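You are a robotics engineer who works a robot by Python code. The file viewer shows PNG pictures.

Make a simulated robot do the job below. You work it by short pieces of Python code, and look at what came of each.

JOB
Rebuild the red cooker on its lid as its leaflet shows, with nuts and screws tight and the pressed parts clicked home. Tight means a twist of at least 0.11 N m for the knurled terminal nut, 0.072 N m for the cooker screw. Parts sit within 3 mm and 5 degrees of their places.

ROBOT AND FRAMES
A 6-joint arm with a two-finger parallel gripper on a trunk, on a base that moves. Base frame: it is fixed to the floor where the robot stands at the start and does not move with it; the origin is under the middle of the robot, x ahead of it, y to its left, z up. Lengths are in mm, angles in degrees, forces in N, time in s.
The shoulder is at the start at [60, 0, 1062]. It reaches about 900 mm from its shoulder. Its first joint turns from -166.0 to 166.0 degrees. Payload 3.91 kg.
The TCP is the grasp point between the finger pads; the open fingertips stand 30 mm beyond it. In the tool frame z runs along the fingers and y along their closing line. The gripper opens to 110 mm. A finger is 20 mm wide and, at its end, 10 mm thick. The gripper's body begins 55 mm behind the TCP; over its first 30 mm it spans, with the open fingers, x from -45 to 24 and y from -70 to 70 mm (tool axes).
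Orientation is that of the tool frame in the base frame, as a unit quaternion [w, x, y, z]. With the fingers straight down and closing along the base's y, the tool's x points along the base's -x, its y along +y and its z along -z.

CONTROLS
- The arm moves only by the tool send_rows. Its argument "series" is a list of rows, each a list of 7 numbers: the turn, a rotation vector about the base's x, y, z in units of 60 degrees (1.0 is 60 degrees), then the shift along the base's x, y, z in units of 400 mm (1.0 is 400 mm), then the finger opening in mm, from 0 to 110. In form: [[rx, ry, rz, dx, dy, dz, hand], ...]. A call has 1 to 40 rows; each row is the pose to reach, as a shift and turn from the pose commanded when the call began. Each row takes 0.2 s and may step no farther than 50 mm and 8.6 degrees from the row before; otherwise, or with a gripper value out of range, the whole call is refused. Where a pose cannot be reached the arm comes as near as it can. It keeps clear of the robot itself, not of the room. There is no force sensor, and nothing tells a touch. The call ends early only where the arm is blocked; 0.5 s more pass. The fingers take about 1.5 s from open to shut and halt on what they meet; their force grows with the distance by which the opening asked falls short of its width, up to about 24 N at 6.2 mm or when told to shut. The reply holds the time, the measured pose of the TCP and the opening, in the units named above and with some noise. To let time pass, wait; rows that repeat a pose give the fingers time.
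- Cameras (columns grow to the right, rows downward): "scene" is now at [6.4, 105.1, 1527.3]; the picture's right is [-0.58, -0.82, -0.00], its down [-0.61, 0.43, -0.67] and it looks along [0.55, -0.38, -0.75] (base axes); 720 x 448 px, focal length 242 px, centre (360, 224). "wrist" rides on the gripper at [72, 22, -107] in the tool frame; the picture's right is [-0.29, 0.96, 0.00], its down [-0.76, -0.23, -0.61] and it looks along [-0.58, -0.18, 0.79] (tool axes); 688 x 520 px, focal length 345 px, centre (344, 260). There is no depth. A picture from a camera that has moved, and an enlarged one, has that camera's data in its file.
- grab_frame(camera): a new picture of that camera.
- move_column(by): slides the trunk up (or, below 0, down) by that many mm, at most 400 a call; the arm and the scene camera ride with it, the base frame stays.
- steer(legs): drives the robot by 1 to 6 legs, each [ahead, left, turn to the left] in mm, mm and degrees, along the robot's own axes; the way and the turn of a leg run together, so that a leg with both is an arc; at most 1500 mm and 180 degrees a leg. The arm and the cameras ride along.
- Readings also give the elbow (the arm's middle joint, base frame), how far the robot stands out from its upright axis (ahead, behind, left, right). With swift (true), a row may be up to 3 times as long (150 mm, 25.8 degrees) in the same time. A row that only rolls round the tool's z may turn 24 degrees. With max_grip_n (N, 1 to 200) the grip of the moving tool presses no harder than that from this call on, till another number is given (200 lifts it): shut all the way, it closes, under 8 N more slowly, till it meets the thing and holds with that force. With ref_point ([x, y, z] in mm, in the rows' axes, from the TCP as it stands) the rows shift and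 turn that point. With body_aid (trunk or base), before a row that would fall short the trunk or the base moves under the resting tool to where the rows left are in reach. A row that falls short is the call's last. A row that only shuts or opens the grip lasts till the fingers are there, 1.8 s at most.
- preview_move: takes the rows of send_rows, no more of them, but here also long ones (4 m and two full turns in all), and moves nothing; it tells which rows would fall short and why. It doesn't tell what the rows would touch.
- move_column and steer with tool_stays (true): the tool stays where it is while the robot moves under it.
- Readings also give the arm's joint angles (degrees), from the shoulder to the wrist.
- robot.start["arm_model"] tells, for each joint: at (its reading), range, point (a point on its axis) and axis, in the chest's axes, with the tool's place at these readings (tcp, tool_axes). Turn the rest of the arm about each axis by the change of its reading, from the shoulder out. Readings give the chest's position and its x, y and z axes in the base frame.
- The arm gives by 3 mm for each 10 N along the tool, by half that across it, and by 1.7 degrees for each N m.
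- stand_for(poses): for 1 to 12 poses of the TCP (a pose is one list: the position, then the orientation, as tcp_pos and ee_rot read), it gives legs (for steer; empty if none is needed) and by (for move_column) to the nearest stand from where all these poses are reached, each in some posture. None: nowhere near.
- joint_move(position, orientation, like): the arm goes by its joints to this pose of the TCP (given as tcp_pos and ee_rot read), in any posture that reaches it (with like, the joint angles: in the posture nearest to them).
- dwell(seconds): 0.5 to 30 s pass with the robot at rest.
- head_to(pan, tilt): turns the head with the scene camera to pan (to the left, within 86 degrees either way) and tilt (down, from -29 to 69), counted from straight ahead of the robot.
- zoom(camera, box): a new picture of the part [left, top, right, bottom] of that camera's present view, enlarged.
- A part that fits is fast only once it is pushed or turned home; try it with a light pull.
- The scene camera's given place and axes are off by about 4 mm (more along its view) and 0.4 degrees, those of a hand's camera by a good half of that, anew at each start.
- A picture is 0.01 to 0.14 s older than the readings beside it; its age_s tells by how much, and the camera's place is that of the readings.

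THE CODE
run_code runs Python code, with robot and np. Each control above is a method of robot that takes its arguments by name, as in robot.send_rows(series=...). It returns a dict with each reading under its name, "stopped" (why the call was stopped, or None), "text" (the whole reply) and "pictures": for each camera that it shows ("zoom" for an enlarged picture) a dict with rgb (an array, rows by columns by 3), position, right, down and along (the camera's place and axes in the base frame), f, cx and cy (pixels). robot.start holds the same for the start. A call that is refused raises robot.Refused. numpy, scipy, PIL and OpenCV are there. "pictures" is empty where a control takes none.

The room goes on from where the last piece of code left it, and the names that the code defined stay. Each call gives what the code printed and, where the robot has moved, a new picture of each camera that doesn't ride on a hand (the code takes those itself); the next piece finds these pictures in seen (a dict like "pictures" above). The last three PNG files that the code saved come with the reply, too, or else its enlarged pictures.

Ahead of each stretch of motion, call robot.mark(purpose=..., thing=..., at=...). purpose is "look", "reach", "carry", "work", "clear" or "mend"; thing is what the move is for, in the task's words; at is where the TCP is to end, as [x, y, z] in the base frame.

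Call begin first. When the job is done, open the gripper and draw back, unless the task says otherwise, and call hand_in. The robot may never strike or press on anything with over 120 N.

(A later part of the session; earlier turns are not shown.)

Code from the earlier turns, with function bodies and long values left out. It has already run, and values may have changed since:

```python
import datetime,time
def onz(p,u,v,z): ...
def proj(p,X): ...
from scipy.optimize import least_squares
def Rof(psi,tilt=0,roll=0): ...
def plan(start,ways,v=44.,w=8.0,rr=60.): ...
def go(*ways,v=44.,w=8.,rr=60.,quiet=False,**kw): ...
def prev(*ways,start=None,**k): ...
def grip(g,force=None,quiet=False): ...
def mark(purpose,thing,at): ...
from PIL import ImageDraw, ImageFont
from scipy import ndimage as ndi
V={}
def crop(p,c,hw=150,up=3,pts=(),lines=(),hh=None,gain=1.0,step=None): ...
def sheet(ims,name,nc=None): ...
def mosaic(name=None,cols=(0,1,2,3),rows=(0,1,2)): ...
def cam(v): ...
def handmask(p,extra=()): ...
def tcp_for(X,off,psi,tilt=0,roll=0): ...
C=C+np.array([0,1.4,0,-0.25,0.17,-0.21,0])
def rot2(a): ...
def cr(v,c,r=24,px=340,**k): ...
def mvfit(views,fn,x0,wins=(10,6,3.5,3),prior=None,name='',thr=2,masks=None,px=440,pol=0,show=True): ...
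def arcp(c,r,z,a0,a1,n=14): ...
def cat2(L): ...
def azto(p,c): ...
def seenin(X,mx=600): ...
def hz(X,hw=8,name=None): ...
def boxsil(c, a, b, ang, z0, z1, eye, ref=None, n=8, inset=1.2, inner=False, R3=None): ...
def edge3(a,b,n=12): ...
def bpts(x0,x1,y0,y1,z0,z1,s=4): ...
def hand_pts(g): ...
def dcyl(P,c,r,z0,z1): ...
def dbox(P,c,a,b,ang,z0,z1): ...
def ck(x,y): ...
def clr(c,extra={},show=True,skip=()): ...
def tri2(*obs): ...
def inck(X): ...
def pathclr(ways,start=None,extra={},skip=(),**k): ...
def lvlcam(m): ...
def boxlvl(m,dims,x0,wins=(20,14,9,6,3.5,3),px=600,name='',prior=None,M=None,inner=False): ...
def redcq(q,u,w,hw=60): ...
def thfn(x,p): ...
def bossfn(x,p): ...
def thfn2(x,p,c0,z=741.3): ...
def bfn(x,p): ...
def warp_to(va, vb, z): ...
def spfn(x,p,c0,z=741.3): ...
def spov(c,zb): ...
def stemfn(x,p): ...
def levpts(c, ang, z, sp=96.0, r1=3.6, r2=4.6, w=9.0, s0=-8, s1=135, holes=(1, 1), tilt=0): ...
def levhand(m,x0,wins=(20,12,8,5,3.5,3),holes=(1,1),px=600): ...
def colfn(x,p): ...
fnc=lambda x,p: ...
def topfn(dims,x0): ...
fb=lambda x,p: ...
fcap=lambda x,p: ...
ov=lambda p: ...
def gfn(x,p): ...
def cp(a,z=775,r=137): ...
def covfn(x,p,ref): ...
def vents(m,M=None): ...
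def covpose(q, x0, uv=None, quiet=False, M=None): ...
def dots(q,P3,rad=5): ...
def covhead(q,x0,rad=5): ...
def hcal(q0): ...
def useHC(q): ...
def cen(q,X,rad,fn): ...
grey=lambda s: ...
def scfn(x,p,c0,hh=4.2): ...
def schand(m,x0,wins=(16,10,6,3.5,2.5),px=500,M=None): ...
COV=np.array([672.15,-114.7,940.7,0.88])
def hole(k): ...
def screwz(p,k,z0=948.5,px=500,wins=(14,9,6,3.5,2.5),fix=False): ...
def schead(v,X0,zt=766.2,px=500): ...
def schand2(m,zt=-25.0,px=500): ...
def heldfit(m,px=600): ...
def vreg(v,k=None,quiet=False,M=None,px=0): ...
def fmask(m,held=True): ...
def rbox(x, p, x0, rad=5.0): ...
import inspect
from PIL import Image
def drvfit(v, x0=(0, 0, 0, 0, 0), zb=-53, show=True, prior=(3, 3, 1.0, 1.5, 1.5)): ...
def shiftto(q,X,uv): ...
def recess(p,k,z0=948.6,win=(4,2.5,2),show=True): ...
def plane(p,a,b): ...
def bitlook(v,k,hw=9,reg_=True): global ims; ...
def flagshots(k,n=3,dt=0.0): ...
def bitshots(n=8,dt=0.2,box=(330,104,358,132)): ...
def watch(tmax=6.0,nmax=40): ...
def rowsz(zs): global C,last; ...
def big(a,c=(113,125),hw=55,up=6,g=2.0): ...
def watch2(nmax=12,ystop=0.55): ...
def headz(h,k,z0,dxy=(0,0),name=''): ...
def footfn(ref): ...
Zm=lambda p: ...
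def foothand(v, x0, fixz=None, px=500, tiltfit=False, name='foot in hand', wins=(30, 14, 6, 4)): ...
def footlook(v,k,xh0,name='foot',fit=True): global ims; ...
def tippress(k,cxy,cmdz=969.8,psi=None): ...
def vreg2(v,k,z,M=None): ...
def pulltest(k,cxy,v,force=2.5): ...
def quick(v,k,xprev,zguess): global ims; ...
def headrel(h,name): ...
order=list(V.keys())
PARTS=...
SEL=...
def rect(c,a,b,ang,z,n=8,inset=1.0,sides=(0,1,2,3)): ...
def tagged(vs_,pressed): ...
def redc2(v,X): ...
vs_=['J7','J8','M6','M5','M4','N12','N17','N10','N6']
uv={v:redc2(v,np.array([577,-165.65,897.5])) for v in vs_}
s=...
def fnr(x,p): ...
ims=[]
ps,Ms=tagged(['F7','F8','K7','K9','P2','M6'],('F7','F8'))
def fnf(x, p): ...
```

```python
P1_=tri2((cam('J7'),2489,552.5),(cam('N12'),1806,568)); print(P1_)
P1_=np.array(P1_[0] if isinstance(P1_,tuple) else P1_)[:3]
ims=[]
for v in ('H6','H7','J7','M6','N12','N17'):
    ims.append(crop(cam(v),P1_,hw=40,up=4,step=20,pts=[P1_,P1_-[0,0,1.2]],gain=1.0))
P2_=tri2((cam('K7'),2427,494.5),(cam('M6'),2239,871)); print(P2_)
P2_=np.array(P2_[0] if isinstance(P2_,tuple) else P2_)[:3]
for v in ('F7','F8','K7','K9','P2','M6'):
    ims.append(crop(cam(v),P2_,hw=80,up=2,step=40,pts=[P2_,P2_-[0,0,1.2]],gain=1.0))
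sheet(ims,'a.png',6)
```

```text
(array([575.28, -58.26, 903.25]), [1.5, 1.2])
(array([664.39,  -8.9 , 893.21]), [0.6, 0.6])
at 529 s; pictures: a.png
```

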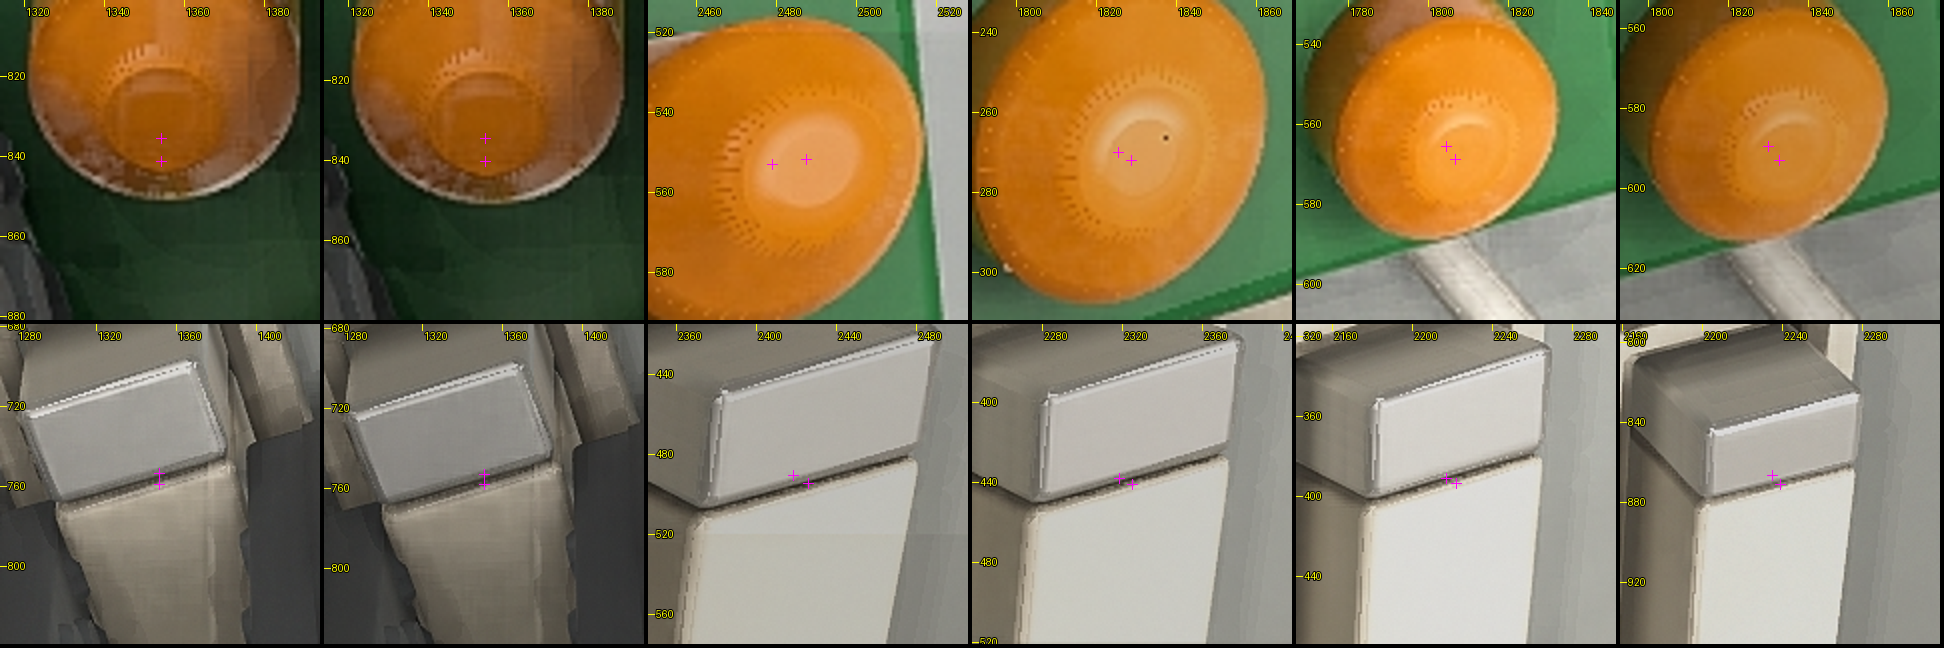

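```python
ims=[]
CAPV=['N6','N7','N8','N10','N11','N12','N13','N14','N15','N16','N17']
for v in CAPV:
    p=cam(v); X=np.array([576.6,-115.6,927.]); 
    ims.append(crop(p,X,hw=130,up=1.25,step=50,lines=[(arcp(X[:2],8.0,922.4,100,260,20)[0],1)],gain=1.0)); ImageDraw.Draw(ims[-1]).text((150,305),v,fill=(255,0,0))
sheet(ims,'a.png',6)
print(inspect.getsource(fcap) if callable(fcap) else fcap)
```

```text
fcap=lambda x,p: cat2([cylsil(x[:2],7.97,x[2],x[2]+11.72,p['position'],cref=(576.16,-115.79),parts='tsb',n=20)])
at 529 s; pictures: a.png
```

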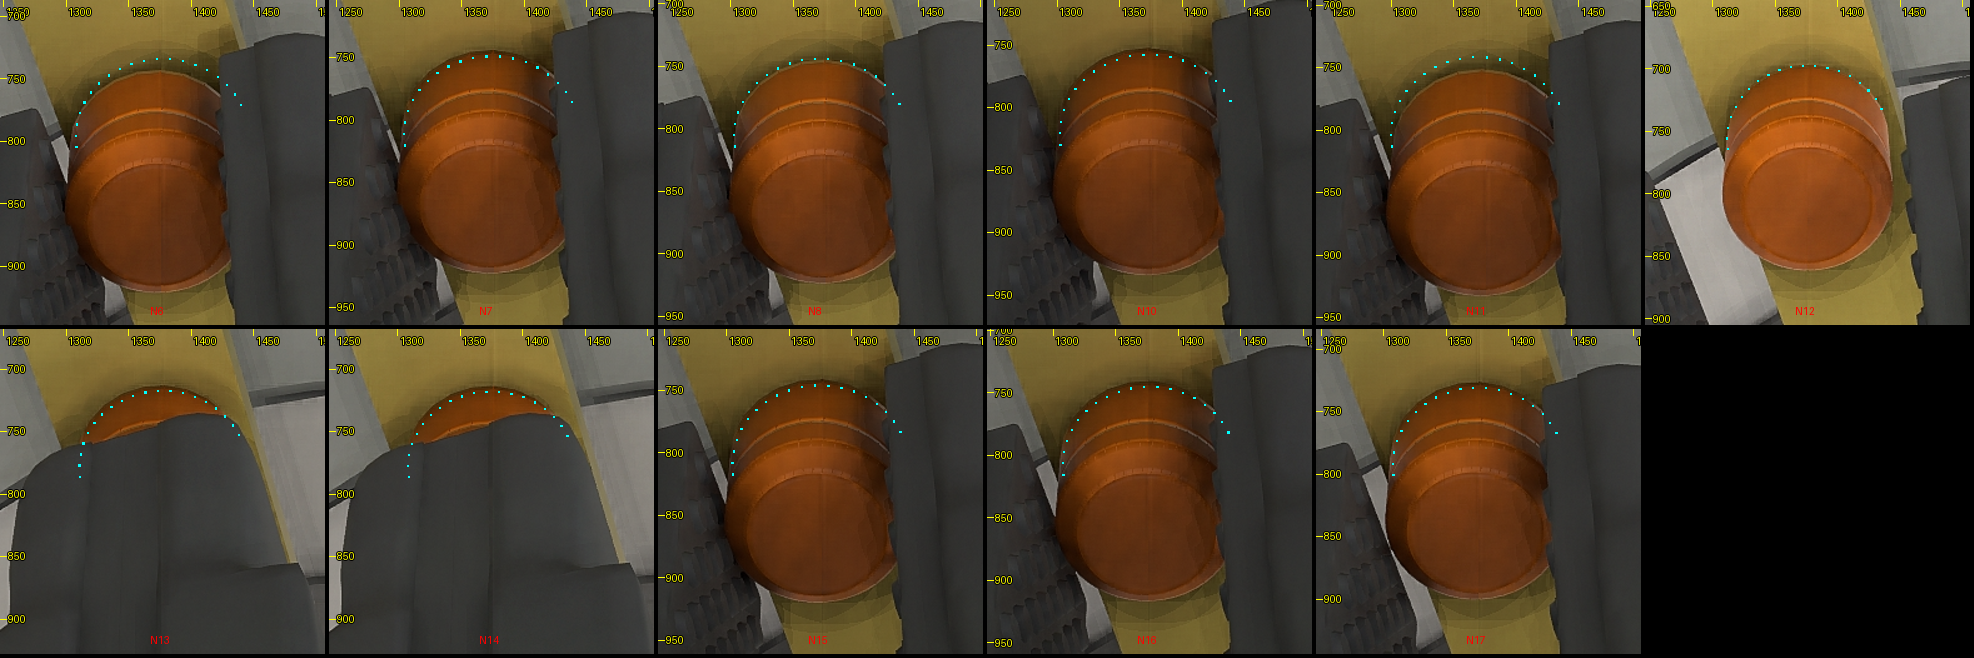

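```python
X=np.array([647.3,-320,860.]); s=[(v,d) for v,d in seenin(X,700) if order.index(v)<order.index('Y3') or v in('A1','A2','A3','A10','A17')]
for v,d in s: 
    e=cam(v)['position']-X; print(v,d,'az %.0f el %.0f'%(np.degrees(np.arctan2(e[1],e[0])),np.degrees(np.arcsin(e[2]/np.linalg.norm(e)))),end=' | ')
```

```text
Y2 177 az 73 el 67 | G6 191 az 117 el 61 | G7 191 az 117 el 61 | G5 193 az 116 el 61 | G4 208 az 116 el 63 | Y1 261 az 72 el 75 | A10 289 az 117 el 51 | K5 296 az 102 el 39 | S6 301 az 48 el 40 | K4 307 az 101 el 41 | R6 308 az 48 el 41 | L5 308 az 102 el 41 | T4 309 az 73 el 36 | P2 309 az 102 el 42 | P1 310 az 102 el 42 | S4 314 az 72 el 37 | M6 314 az 115 el 38 | L4 317 az 102 el 43 | R4 318 az 73 el 39 | M 320 az 96 el 51 | M5 320 az 115 el 39 | G 327 az 102 el 46 | M4 331 az 115 el 41 | N10 332 az 122 el 37 | N7 334 az 122 el 37 | N11 335 az 122 el 37 | N15 335 az 122 el 37 | N6 336 az 122 el 38 | N8 336 az 122 el 37 | N9 336 az 123 el 38 | N16 336 az 123 el 37 | N17 338 az 122 el 38 | N5 340 az 122 el 39 | N13 341 az 123 el 39 | N14 341 az 123 el 38 | N4 345 az 123 el 39 | N12 346 az 123 el 39 | A 359 az 142 el 69 | U8 366 az 70 el 38 | U7 369 az 70 el 38 | U6 370 az 70 el 39 | U5 376 az 70 el 39 | U9 377 az 70 el 40 | U4 383 az 70 el 41 | Q4 424 az -100 el 54 |
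at 529 s; pictures: none, as the robot has not moved
```

```python
ims=[]
for v in ('G6','K5','S6','T4','M','A','N12','Q4','A10','U9'):
    cr(v,[647.3,-315,865],r=50,px=390,gain=1.4); ImageDraw.Draw(ims[-1]).text((180,370),v,fill=(255,0,255))
sheet(ims,'a.png',5)
h=hz([647,-320,880],hw=20); Image.fromarray(h['rgb']).resize((1440,896),Image.LANCZOS).save('b.png')
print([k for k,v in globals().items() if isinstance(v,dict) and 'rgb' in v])
```

```text
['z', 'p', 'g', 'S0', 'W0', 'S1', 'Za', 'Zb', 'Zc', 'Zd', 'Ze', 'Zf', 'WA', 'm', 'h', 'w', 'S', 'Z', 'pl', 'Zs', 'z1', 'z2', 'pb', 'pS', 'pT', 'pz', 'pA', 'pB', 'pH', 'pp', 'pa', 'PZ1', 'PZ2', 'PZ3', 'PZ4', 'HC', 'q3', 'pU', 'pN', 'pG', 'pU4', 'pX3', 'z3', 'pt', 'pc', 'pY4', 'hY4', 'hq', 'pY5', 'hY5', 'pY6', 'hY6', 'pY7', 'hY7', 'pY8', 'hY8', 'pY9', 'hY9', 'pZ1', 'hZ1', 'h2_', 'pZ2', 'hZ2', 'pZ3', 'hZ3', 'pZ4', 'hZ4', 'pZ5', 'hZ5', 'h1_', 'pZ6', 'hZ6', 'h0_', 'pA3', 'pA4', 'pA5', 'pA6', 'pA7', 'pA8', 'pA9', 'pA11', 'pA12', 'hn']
at 529 s; pictures: a.png, b.png
```

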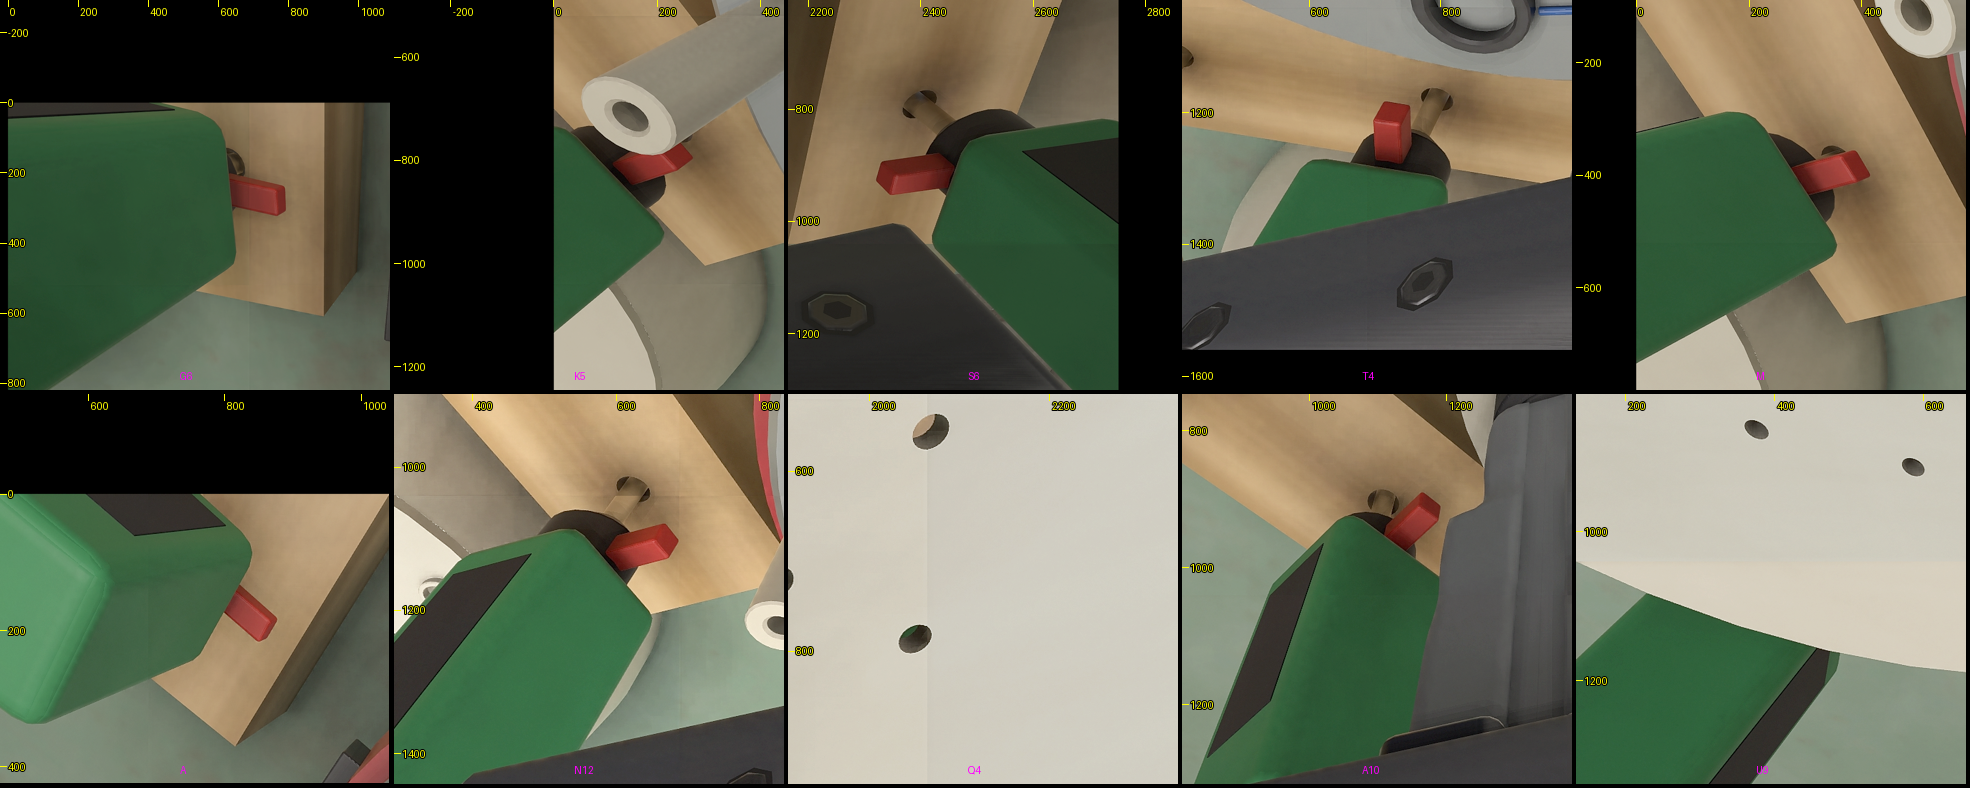

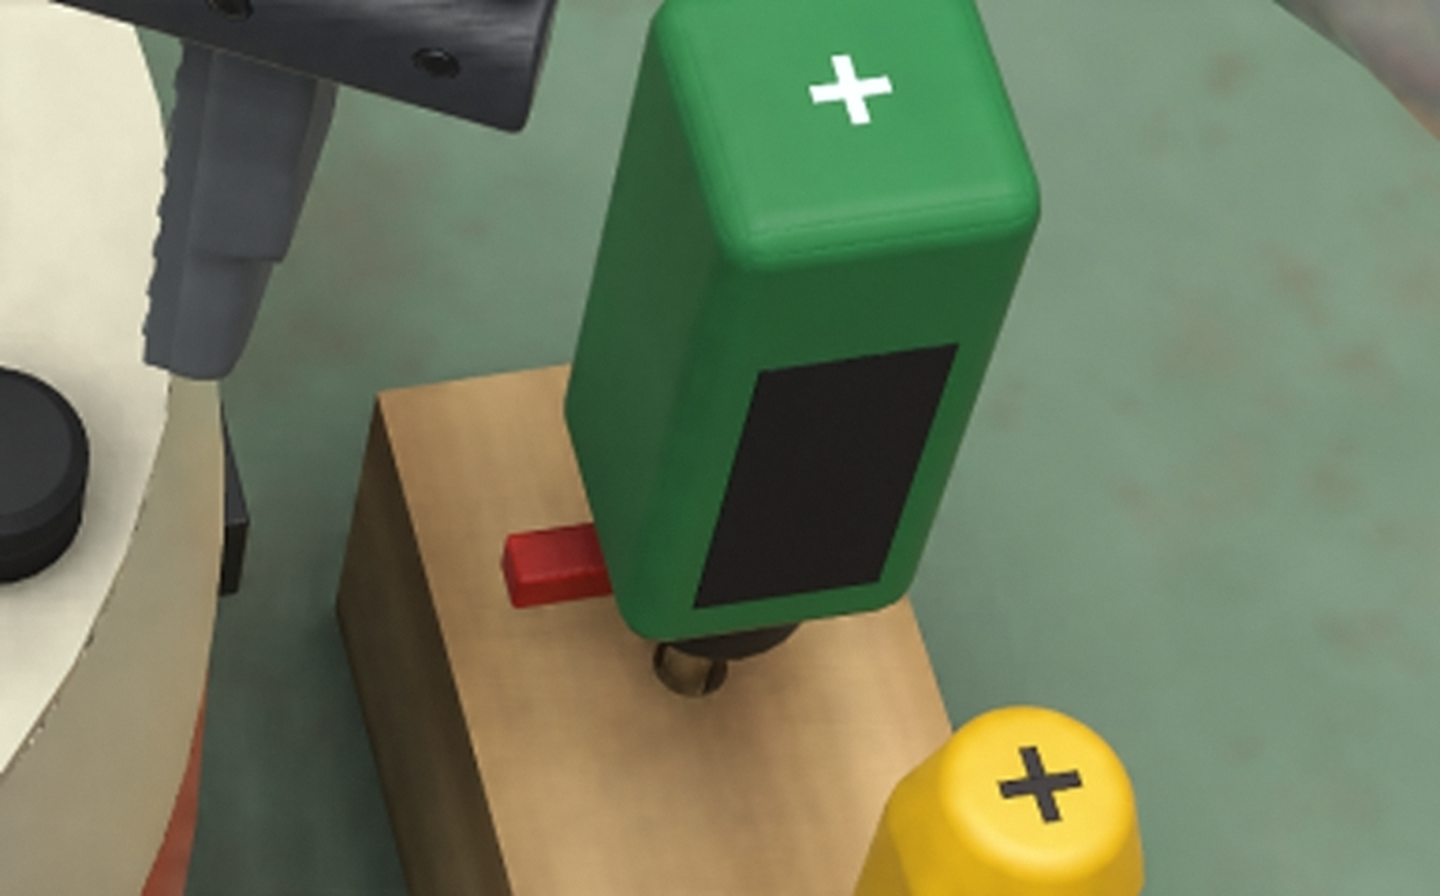

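```python
print(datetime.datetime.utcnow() if hasattr(datetime,'datetime') else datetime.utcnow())
mark('mend','rubber foot',[618.6,-210.1,975])
go(dict(f=618.5,l=-210.1,z=990,v=24,g=33),dict(z=975.2,v=8))
grip(0,200)
p,x,B=quick('B1',2,[0.3,-0.3,-32.7],974.6)
go(dict(z=967.2,v=2.5))
p,x,B=quick('B2',2,x,973.3); zs=p['tcp'][2]; print(zs)
```

```text
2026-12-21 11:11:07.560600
t 531.1 cmd [ 618.5 -210.1  975.2  153.     0.     0.    33. ] | err [ 0.45 -0.67 -0.9 ] rot [ 0.   0.  -0.1] | w 32.8 | j [-14.2, 11.1, 0.0, 120.5, 0.1, 48.4, 41.5] | trunk 88.0 | stop None
t 531.6 cmd [ 618.5 -210.1  975.2  153.     0.     0.     0. ] | err [ 0.58 -0.27 -0.4 ] rot [ 0.   0.  -0.1] | w 23.0 | j [-14.3, 11.2, 0.0, 120.5, 0.0, 48.4, 41.6] | trunk 88.0 | stop None
 in hand [  0.97  -0.56 -32.21  -0.    -0.  ] inl 26/26 med 0.25
B1 cmd z 975.2 true-cmd [-0.44 -0.38 -1.26] foot vs hole [ 0.32 -0.42  1.03]
t 532.7 cmd [ 618.5 -210.1  967.2  153.     0.     0.     0. ] | err [-0.09  0.17  6.4 ] rot [ 0.   0.  -0.1] | w 23.0 | j [-14.3, 11.5, 0.0, 120.6, 0.0, 47.9, 41.6] | trunk 88.0 | stop None
 in hand [  0.97  -0.56 -32.22  -0.    -0.  ] inl 26/26 med 0.23
B2 cmd z 967.2 true-cmd [-0.61 -0.13  5.48] foot vs hole [ 0.2  -0.15 -0.23]
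972.6848931288322
at 533 s; pictures: scene, 3486_zoom.png, 3487_zoom.png, 3488_zoom.png
```

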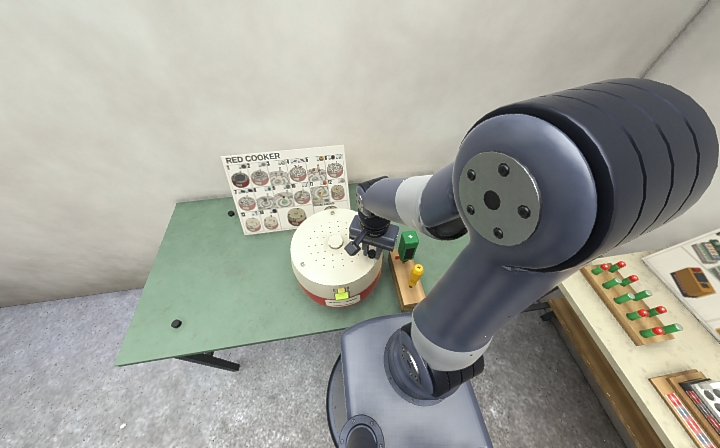

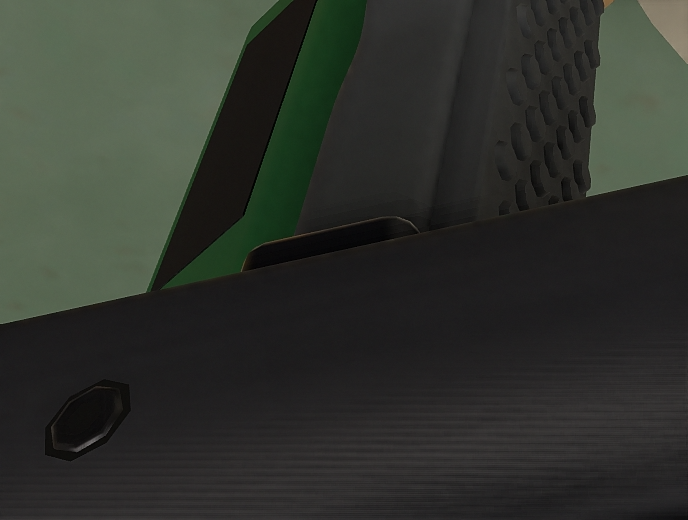

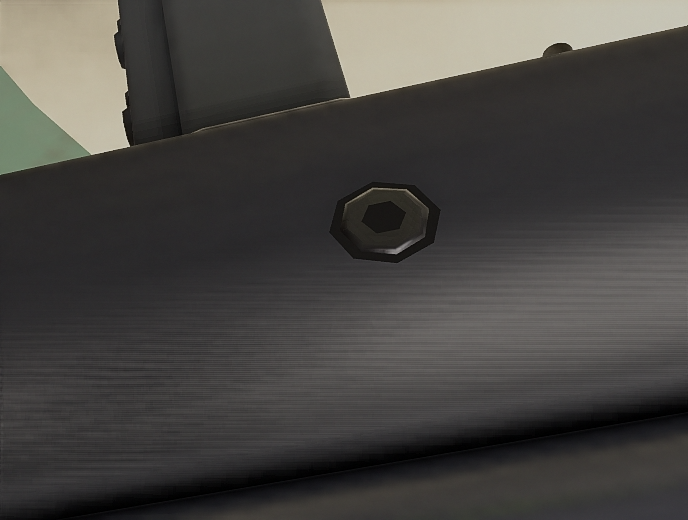

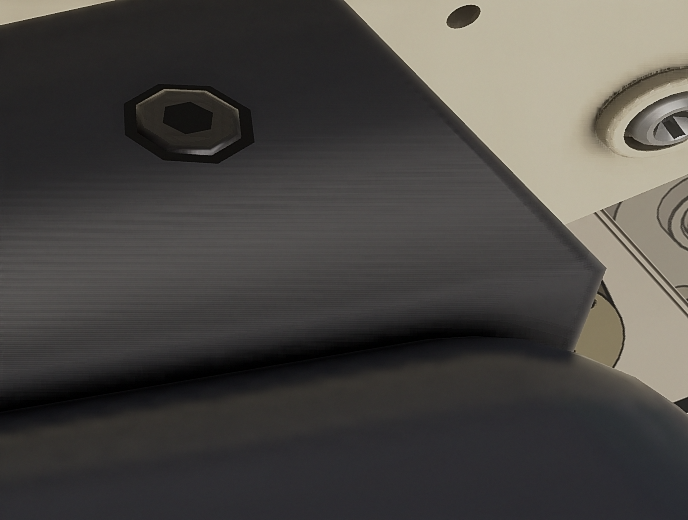

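```python
for i,zc in enumerate((974.3,975.0,975.7,976.5)):
    go(dict(z=zc,v=4),quiet=True); r=robot.dwell(seconds=1.0)
    p,x,B=quick('B%d'%(3+i),2,x,zs+0.3)
    if B[2]-hole(2)[2]>0.4: break
sheet(ims,'a.png',1)
```

```text
in hand [  0.92  -0.53 -32.14  -0.    -0.  ] inl 26/26 med 0.21
B3 cmd z 974.3 true-cmd [-0.51 -0.22 -1.62] foot vs hole [ 0.17 -0.11 -0.17]
 in hand [  0.92  -0.53 -32.15  -0.    -0.  ] inl 26/26 med 0.23
B4 cmd z 975.0 true-cmd [ 0.08 -0.59 -0.49] foot vs hole [ 0.78 -0.55  1.66]
at 536 s; pictures: scene, a.png
```

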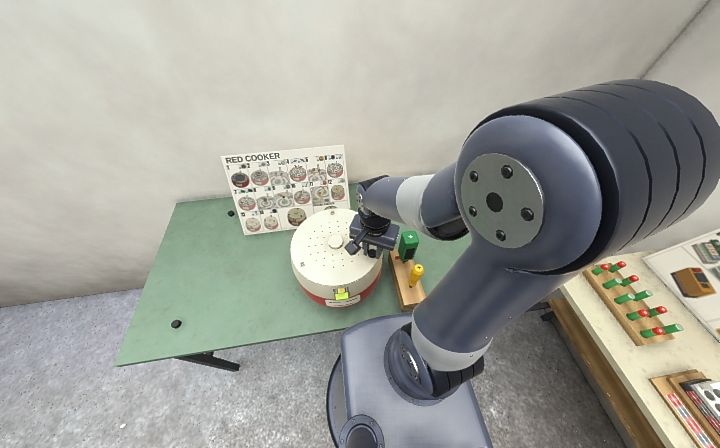

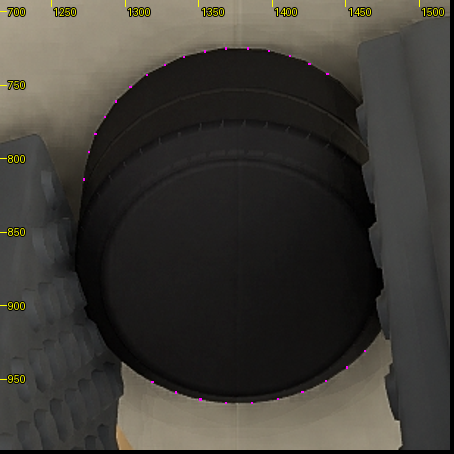

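```python
PK=np.array([780,-470.])
ways=[dict(z=1018,v=20),dict(f=735,l=-350,z=1018),dict(f=PK[0],l=PK[1],z=850),dict(z=785,v=22),dict(z=774.0,v=6)]
s=pathclr(ways); prev(*ways)
```

```text
17 rows {'finger-cooker': (7.7, 0), 'finger-driver': (22.6, 4), 'finger-table': (2.7, 16)}
17 rows: every row is in reach
at 536 s; pictures: scene
```

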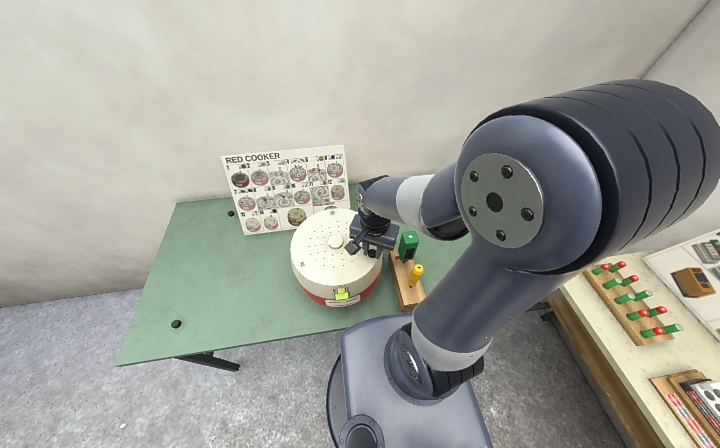

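```python
mark('mend','rubber foot',[PK[0],PK[1],774])
go(*ways)
mosaic('B5'); ims=[]; xh=foothand('B5',x[:3],px=400,wins=(8,5,4,3),tiltfit=True); p=cam('B5'); print(p['tcp'],p['tcp']+xh[:3])
sheet(ims,'a.png',1)
# the cooker's black side socket, from two stored views
ims=[]
for v in ('Y1','Y2','Z7','Q4','A10','A17'):
    try: cr(v,[672,-258,815],r=45,px=380,gain=1.3); ImageDraw.Draw(ims[-1]).text((180,360),v,fill=(255,0,255))
    except Exception as e: print(v,e)
h=hz([660,-262,830],hw=14); ims.append(crop(h,np.array([360,224.]),hw=220,up=380/440,step=50))
sheet(ims,'b.png',4)
```

```text
t 540.4 cmd [ 780. -470.  774.  153.    0.    0.    0.] | err [ 2.15 -0.72 -0.1 ] rot [ 0.    0.23 -0.16] | w 23.0 | j [24.5, 59.6, 0.0, 85.5, 0.0, 34.9, 2.9] | trunk 88.0 | stop None
foot in hand [  1.72  -1.37 -34.7   -0.15   0.16] inl 23/23 med 0.31
[ 780.83 -470.47  774.18] [ 782.55 -471.84  739.48]
at 540 s; pictures: scene, a.png, b.png
```

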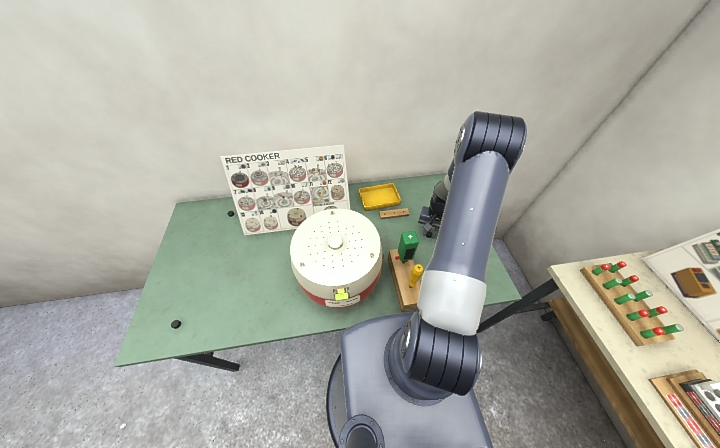

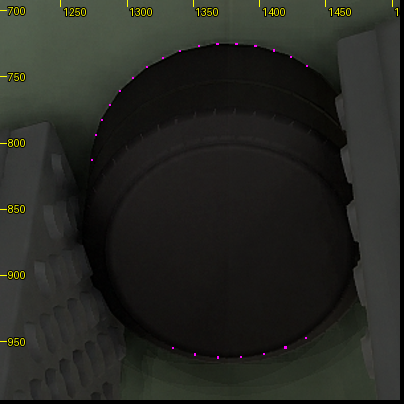

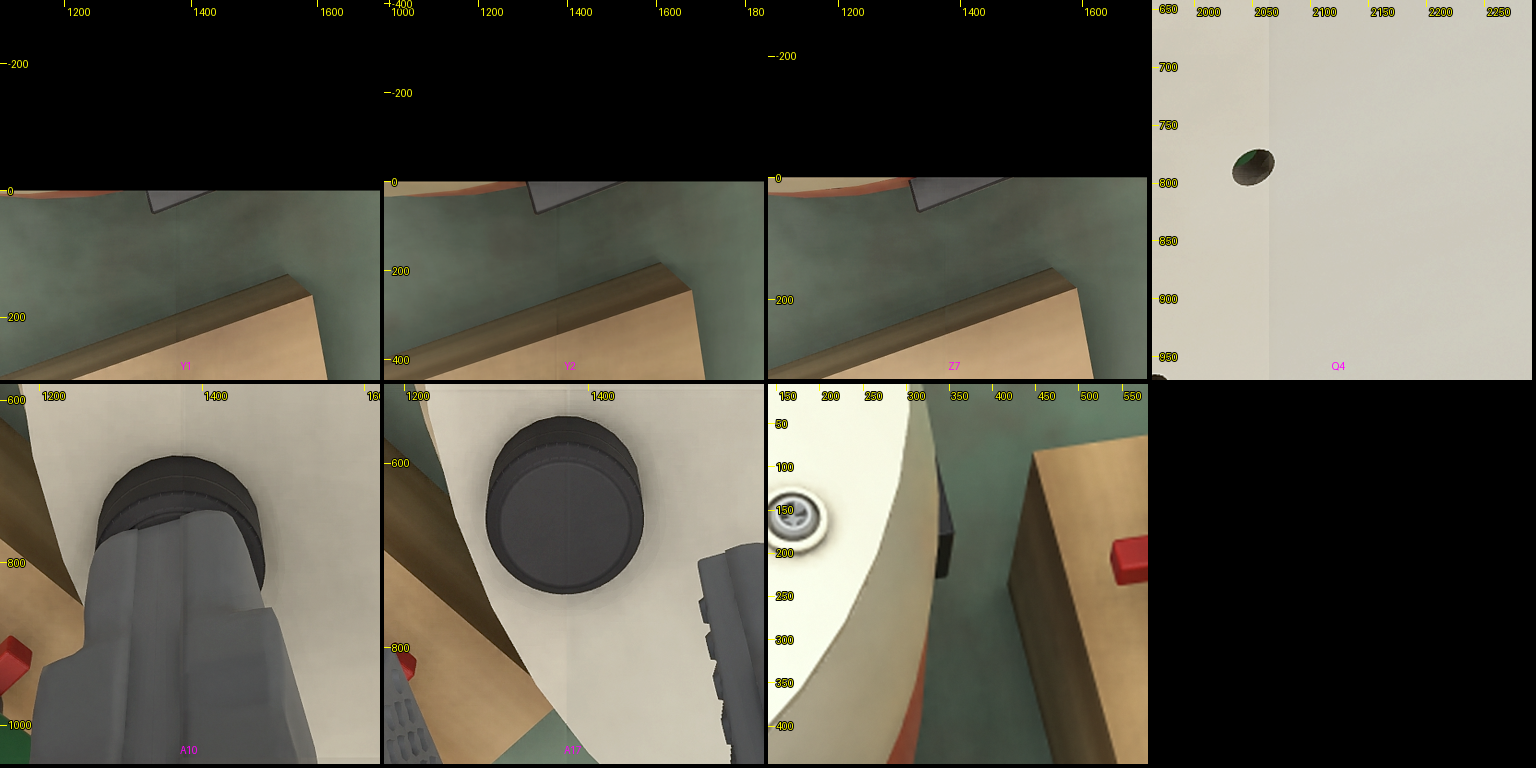

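```python
print('socket corner',tri2((cam('Y2'),1331,74),(h,354,177)))
print('tab top corner (front,+L)',tri2((cam('Y2'),1274,493),(h,538,187+26)), tri2((cam('Y2'),1334,470),(h,538,187)))
mark('mend','electric screwdriver',[647.2,-324.6,912])
grip(36)
ways=[dict(z=830,v=28),dict(f=740,l=-430,z=1018,psi=125,g=54),dict(f=647.2,l=-324.6,z=1018,psi=90.8),dict(z=1003,v=14)]
pathclr(ways)
go(*ways,rr=40)
mosaic('B6'); p=cam('B6'); ims=[]
ims.append(crop(p,np.array([647.2,-324.6,930]),hw=300,up=1.3,step=100,pts=[np.array([647.2,-324.6,967.])]))
ims.append(crop(cam('Y1'),np.array([647.2,-325.6,930]),hw=300,up=1.3,step=100,pts=[np.array([647.3,-325.6,967.])])); sheet(ims,'a.png',2)
def whitec(v):
    p=cam(v); q=proj(p,np.array([647.2,-325,967.])).astype(int); a=p['rgb'][q[1]-70:q[1]+70,q[0]-70:q[0]+70].astype(float); yy,xx=np.nonzero(a[...,0]>140)
    return onz(p,xx.mean()+q[0]-70,yy.mean()+q[1]-70,967), p['tcp']
print(whitec('Y1'),whitec('B6'))
```

```text
socket corner (array([ 661.73, -259.42,  847.06]), [2.4, 1.1])
tab top corner (front,+L) (array([ 643.93, -293.46,  857.18]), [14.9, 8.2]) (array([ 651.04, -294.64,  853.92]), [7.1, 3.9])
t 541.0 cmd [ 780. -470.  774.  153.    0.    0.   36.] | err [ 1.48 -0.5  -0.3 ] rot [ 0.    0.34 -0.16] | w 35.8 | j [24.5, 59.6, 0.0, 85.6, -0.1, 34.9, 2.9] | trunk 88.0 | stop None
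13 rows {'finger-table': (11.9, 0), 'finger-driver': (8.4, 12)}
t 544.7 cmd [ 647.2 -324.6 1003.    90.8    0.     0.    54. ] | err [ 2.9  -0.83 -2.1 ] rot [-0.2   0.12  0.21] | w 53.9 | j [9.1, 11.1, 0.0, 114.2, -0.2, 54.7, 80.3] | trunk 88.0 | stop None
(array([ 646.81, -325.98,  967.  ]), array([ 647.62, -326.48, 1004.04])) (array([ 646.98, -323.67,  967.  ]), array([ 647.75, -325.31, 1002.07]))
at 545 s; pictures: scene, a.png
```

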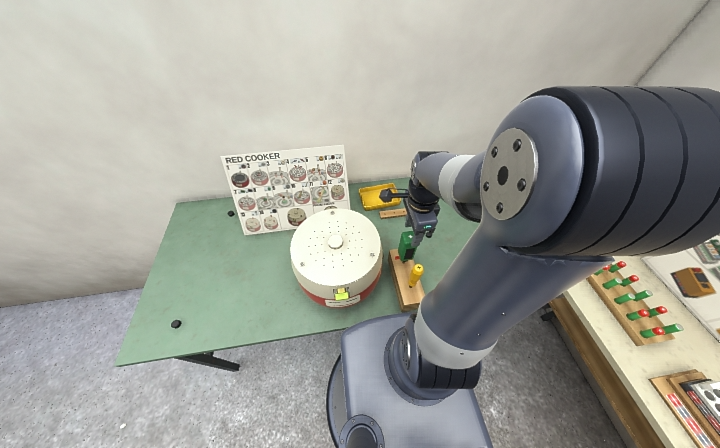

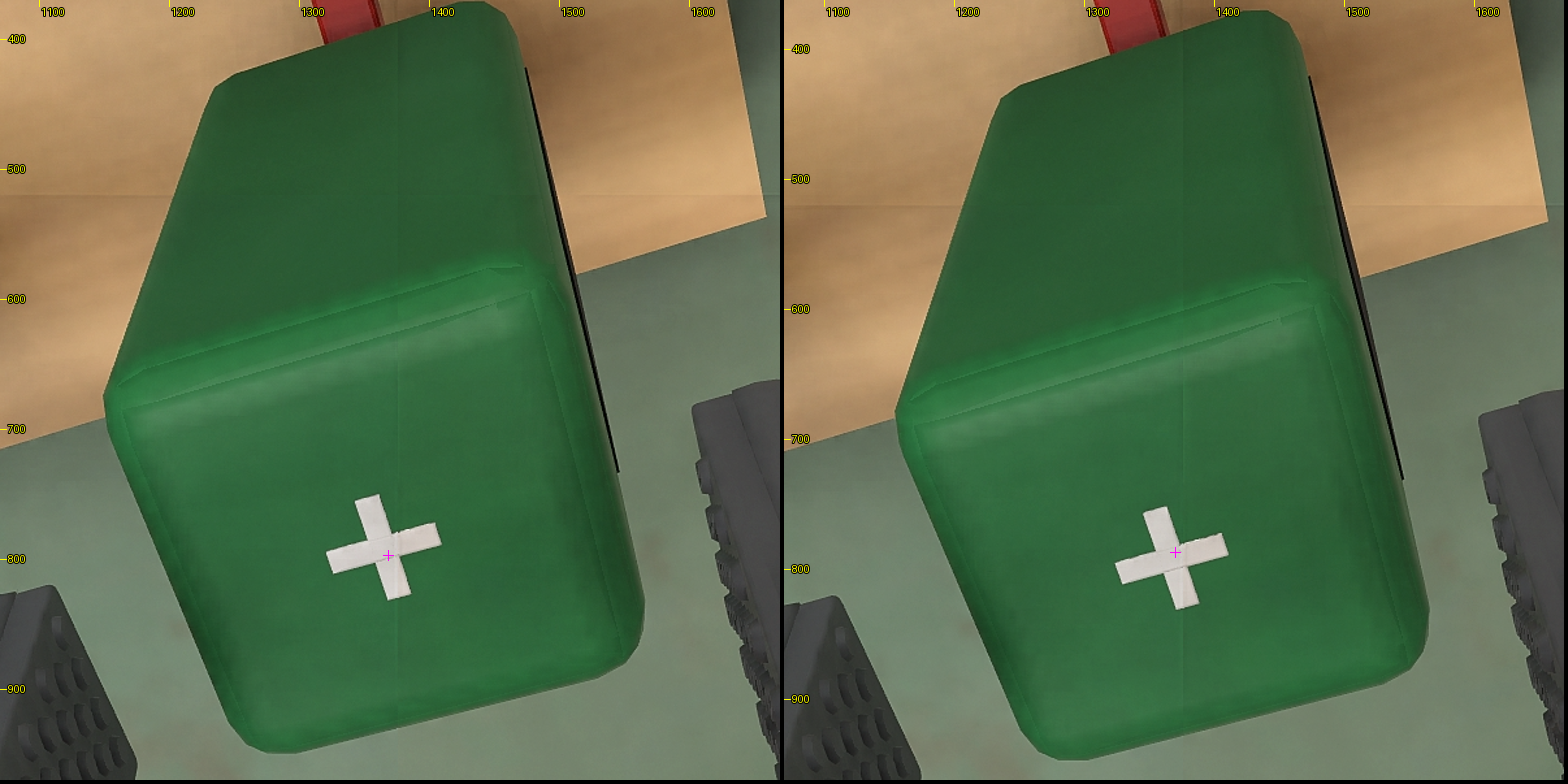

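```python
go(dict(f=647.2,l=-324.1,z=945,v=25),dict(z=912.6,v=12))
mosaic('B7'); ims=[]; drvfit('B7'); sheet(ims,'b.png',1); print(cam('B7')['tcp'])
ims=[]
def tabfn(x,p):
    l1,z0,z1,f,b=x; L_=[]
    for zz in (z0,z1): L_.append((np.array([[f+t*(b-1),l1,zz] for t in np.linspace(-1,1,5)]),np.tile([1.,0,0],(5,1))))
    X,T=boxsil((f,(l1-312)/2),b,(l1+312)/2,0,z0,z1,p['position'],ref=((647.3,-303),4,9,0,844,854),n=7,inset=1.5)
    k=boxsil((647.3,-303),4,9,0,844,854,p['position'],n=7,inset=1.5)[0][:,1]>-305
    return X[k],T[k]
xt_=mvfit(['S6','T4','N12','M'],tabfn,[-294,844,854,647.3,4],wins=(22,12,6,3),name='tab: end L, z0, z1, F, half width',px=380,masks=[Zm(V['S6'])]*4)
sheet(ims,'a.png',4)
```

```text
t 546.5 cmd [ 647.2 -324.1  912.6   90.8    0.     0.    54. ] | err [-1.37  1.1  -0.7 ] rot [-0.2   0.12  0.37] | w 53.9 | j [9.0, 24.0, 0.0, 119.8, -0.3, 36.2, 80.5] | trunk 88.0 | stop None
[ 646.13 -323.78  912.45]
tab: end L, z0, z1, F, half width [-296.09  845.51  853.82  646.39    3.79] inl 66/85 med 0.29
at 547 s; pictures: scene, b.png, a.png
```

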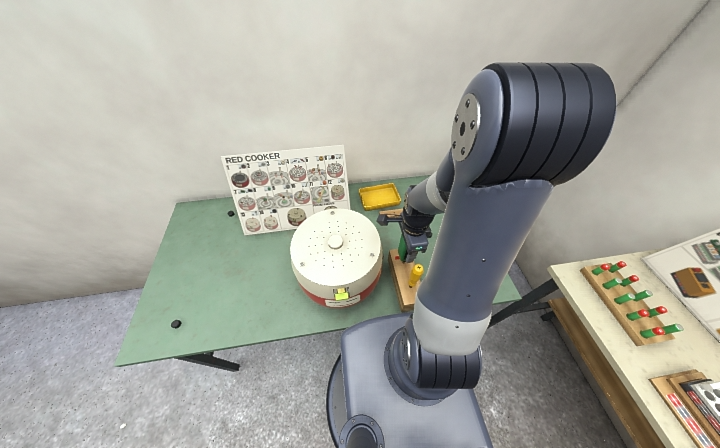

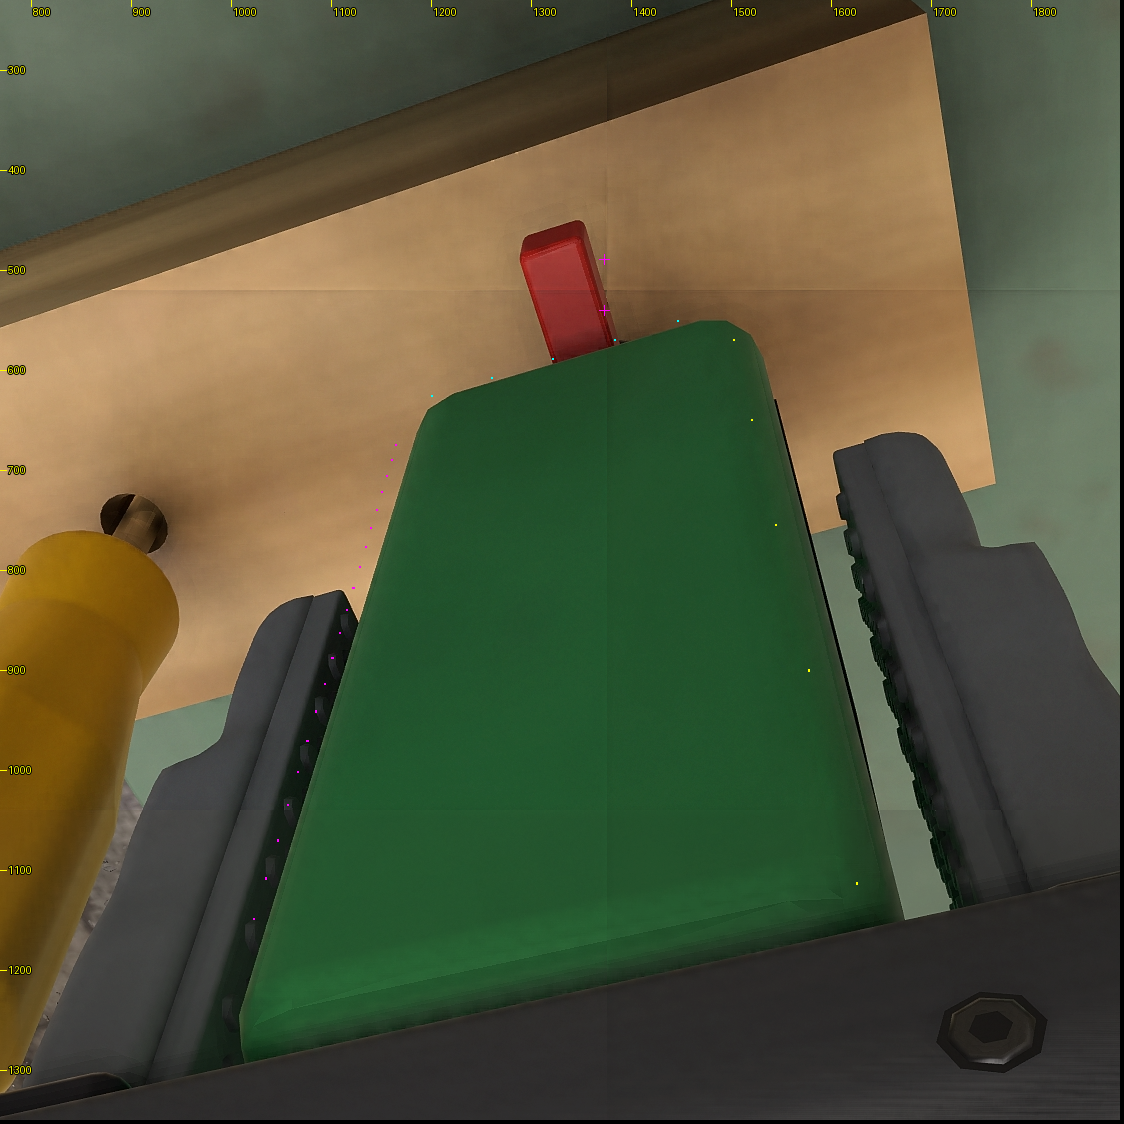

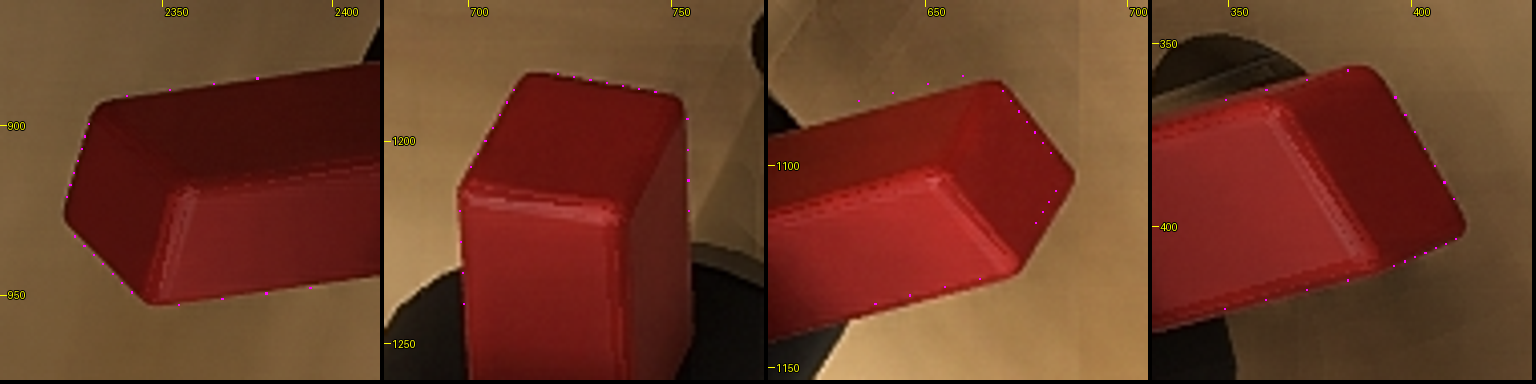

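```python
go(dict(f=648.4,l=-323.7,z=912.6,g=47,v=3))
grip(30,200)
mosaic('B8'); ims=[]; drvfit('B8'); sheet(ims,'b.png',1); print(cam('B8')['tcp'])
az=-100.; ur=np.array([np.cos(np.radians(az)),np.sin(np.radians(az)),0])
offTab=np.array([30.0,0,62.7])
def tabtcp(r,z=934.0,az=az,psi=80,tilt=-8,off=offTab):
    u_=np.array([np.cos(np.radians(az)),np.sin(np.radians(az)),0]); return tcp_for(np.r_[COV[:2],z]+r*u_,off,psi,tilt)
t0_=tabtcp(128.6+5); print(t0_,t0_+Rof(80,-8,0)@np.array([0,0,165.3]),t0_+Rof(80,-8,0)@np.array([20.5,0,50.4]))
ways=[dict(z=992,v=25),dict(f=t0_[0]-12*0.17,l=t0_[1]-14,z=t0_[2]+1,psi=80,tilt=-8,v=22),dict(f=t0_[0],l=t0_[1],z=t0_[2],v=7)]
for s in np.array(plan(C,ways,rr=8)):
    R_=Rof(*s[3:6]); T=s[:3]+R_@np.array([0,0,165.3]); E=s[:3]+R_@offTab; print(np.round(s[:5],1),'tip',np.round(T,1),'tab r %.1f z %.1f'%(np.hypot(*(E[:2]-COV[:2])),E[2]))
```

```text
t 547.2 cmd [ 648.4 -323.7  912.6   90.8    0.     0.    47. ] | err [-0.82  0.35  0.5 ] rot [-0.29  0.18  0.37] | w 46.8 | j [8.7, 24.0, 0.0, 119.6, -0.4, 36.5, 80.9] | trunk 88.0 | stop None
t 548.0 cmd [ 648.4 -323.7  912.6   90.8    0.     0.    30. ] | err [-0.55  0.04  0.3 ] rot [-0.35  0.08  0.21] | w 42.0 | j [8.7, 24.0, 0.0, 119.7, -0.5, 36.2, 81.0] | trunk 88.0 | stop None
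[ 647.84 -323.46  913.17]
[ 645.31 -266.93 1000.27] [ 641.31 -289.59  836.57] [ 647.61 -253.85  947.5 ]
[ 648.4 -323.7  919.8   90.8    0. ] tip [ 648.4 -323.7  754.5] tab r 180.6 z 857.1
[ 648.4 -323.7  940.4   90.8    0. ] tip [ 648.4 -323.7  775.1] tab r 180.6 z 877.7
[ 648.4 -323.7  963.6   90.8    0. ] tip [ 648.4 -323.7  798.3] tab r 180.6 z 900.9
[ 648.4 -323.4  986.8   90.7   -0.1] tip [ 648.4 -323.6  821.5] tab r 180.4 z 924.1
[ 646.3 -306.1  995.8   86.4   -3.3] tip [ 645.7 -315.6  830.8] tab r 166.9 z 931.5
[ 644.  -286.4 1000.    81.4   -7. ] tip [ 641.  -306.1  836. ] tab r 151.8 z 934.2
[ 644.2 -274.6 1000.8   80.    -8. ] tip [ 640.2 -297.3  837.1] tab r 141.4 z 934.5
[ 645.  -268.9 1000.4   80.    -8. ] tip [ 641.  -291.6  836.7] tab r 135.6 z 934.1
[ 645.3 -266.9 1000.3   80.    -8. ] tip [ 641.3 -289.6  836.6] tab r 133.6 z 934.0
at 548 s; pictures: scene, b.png
```

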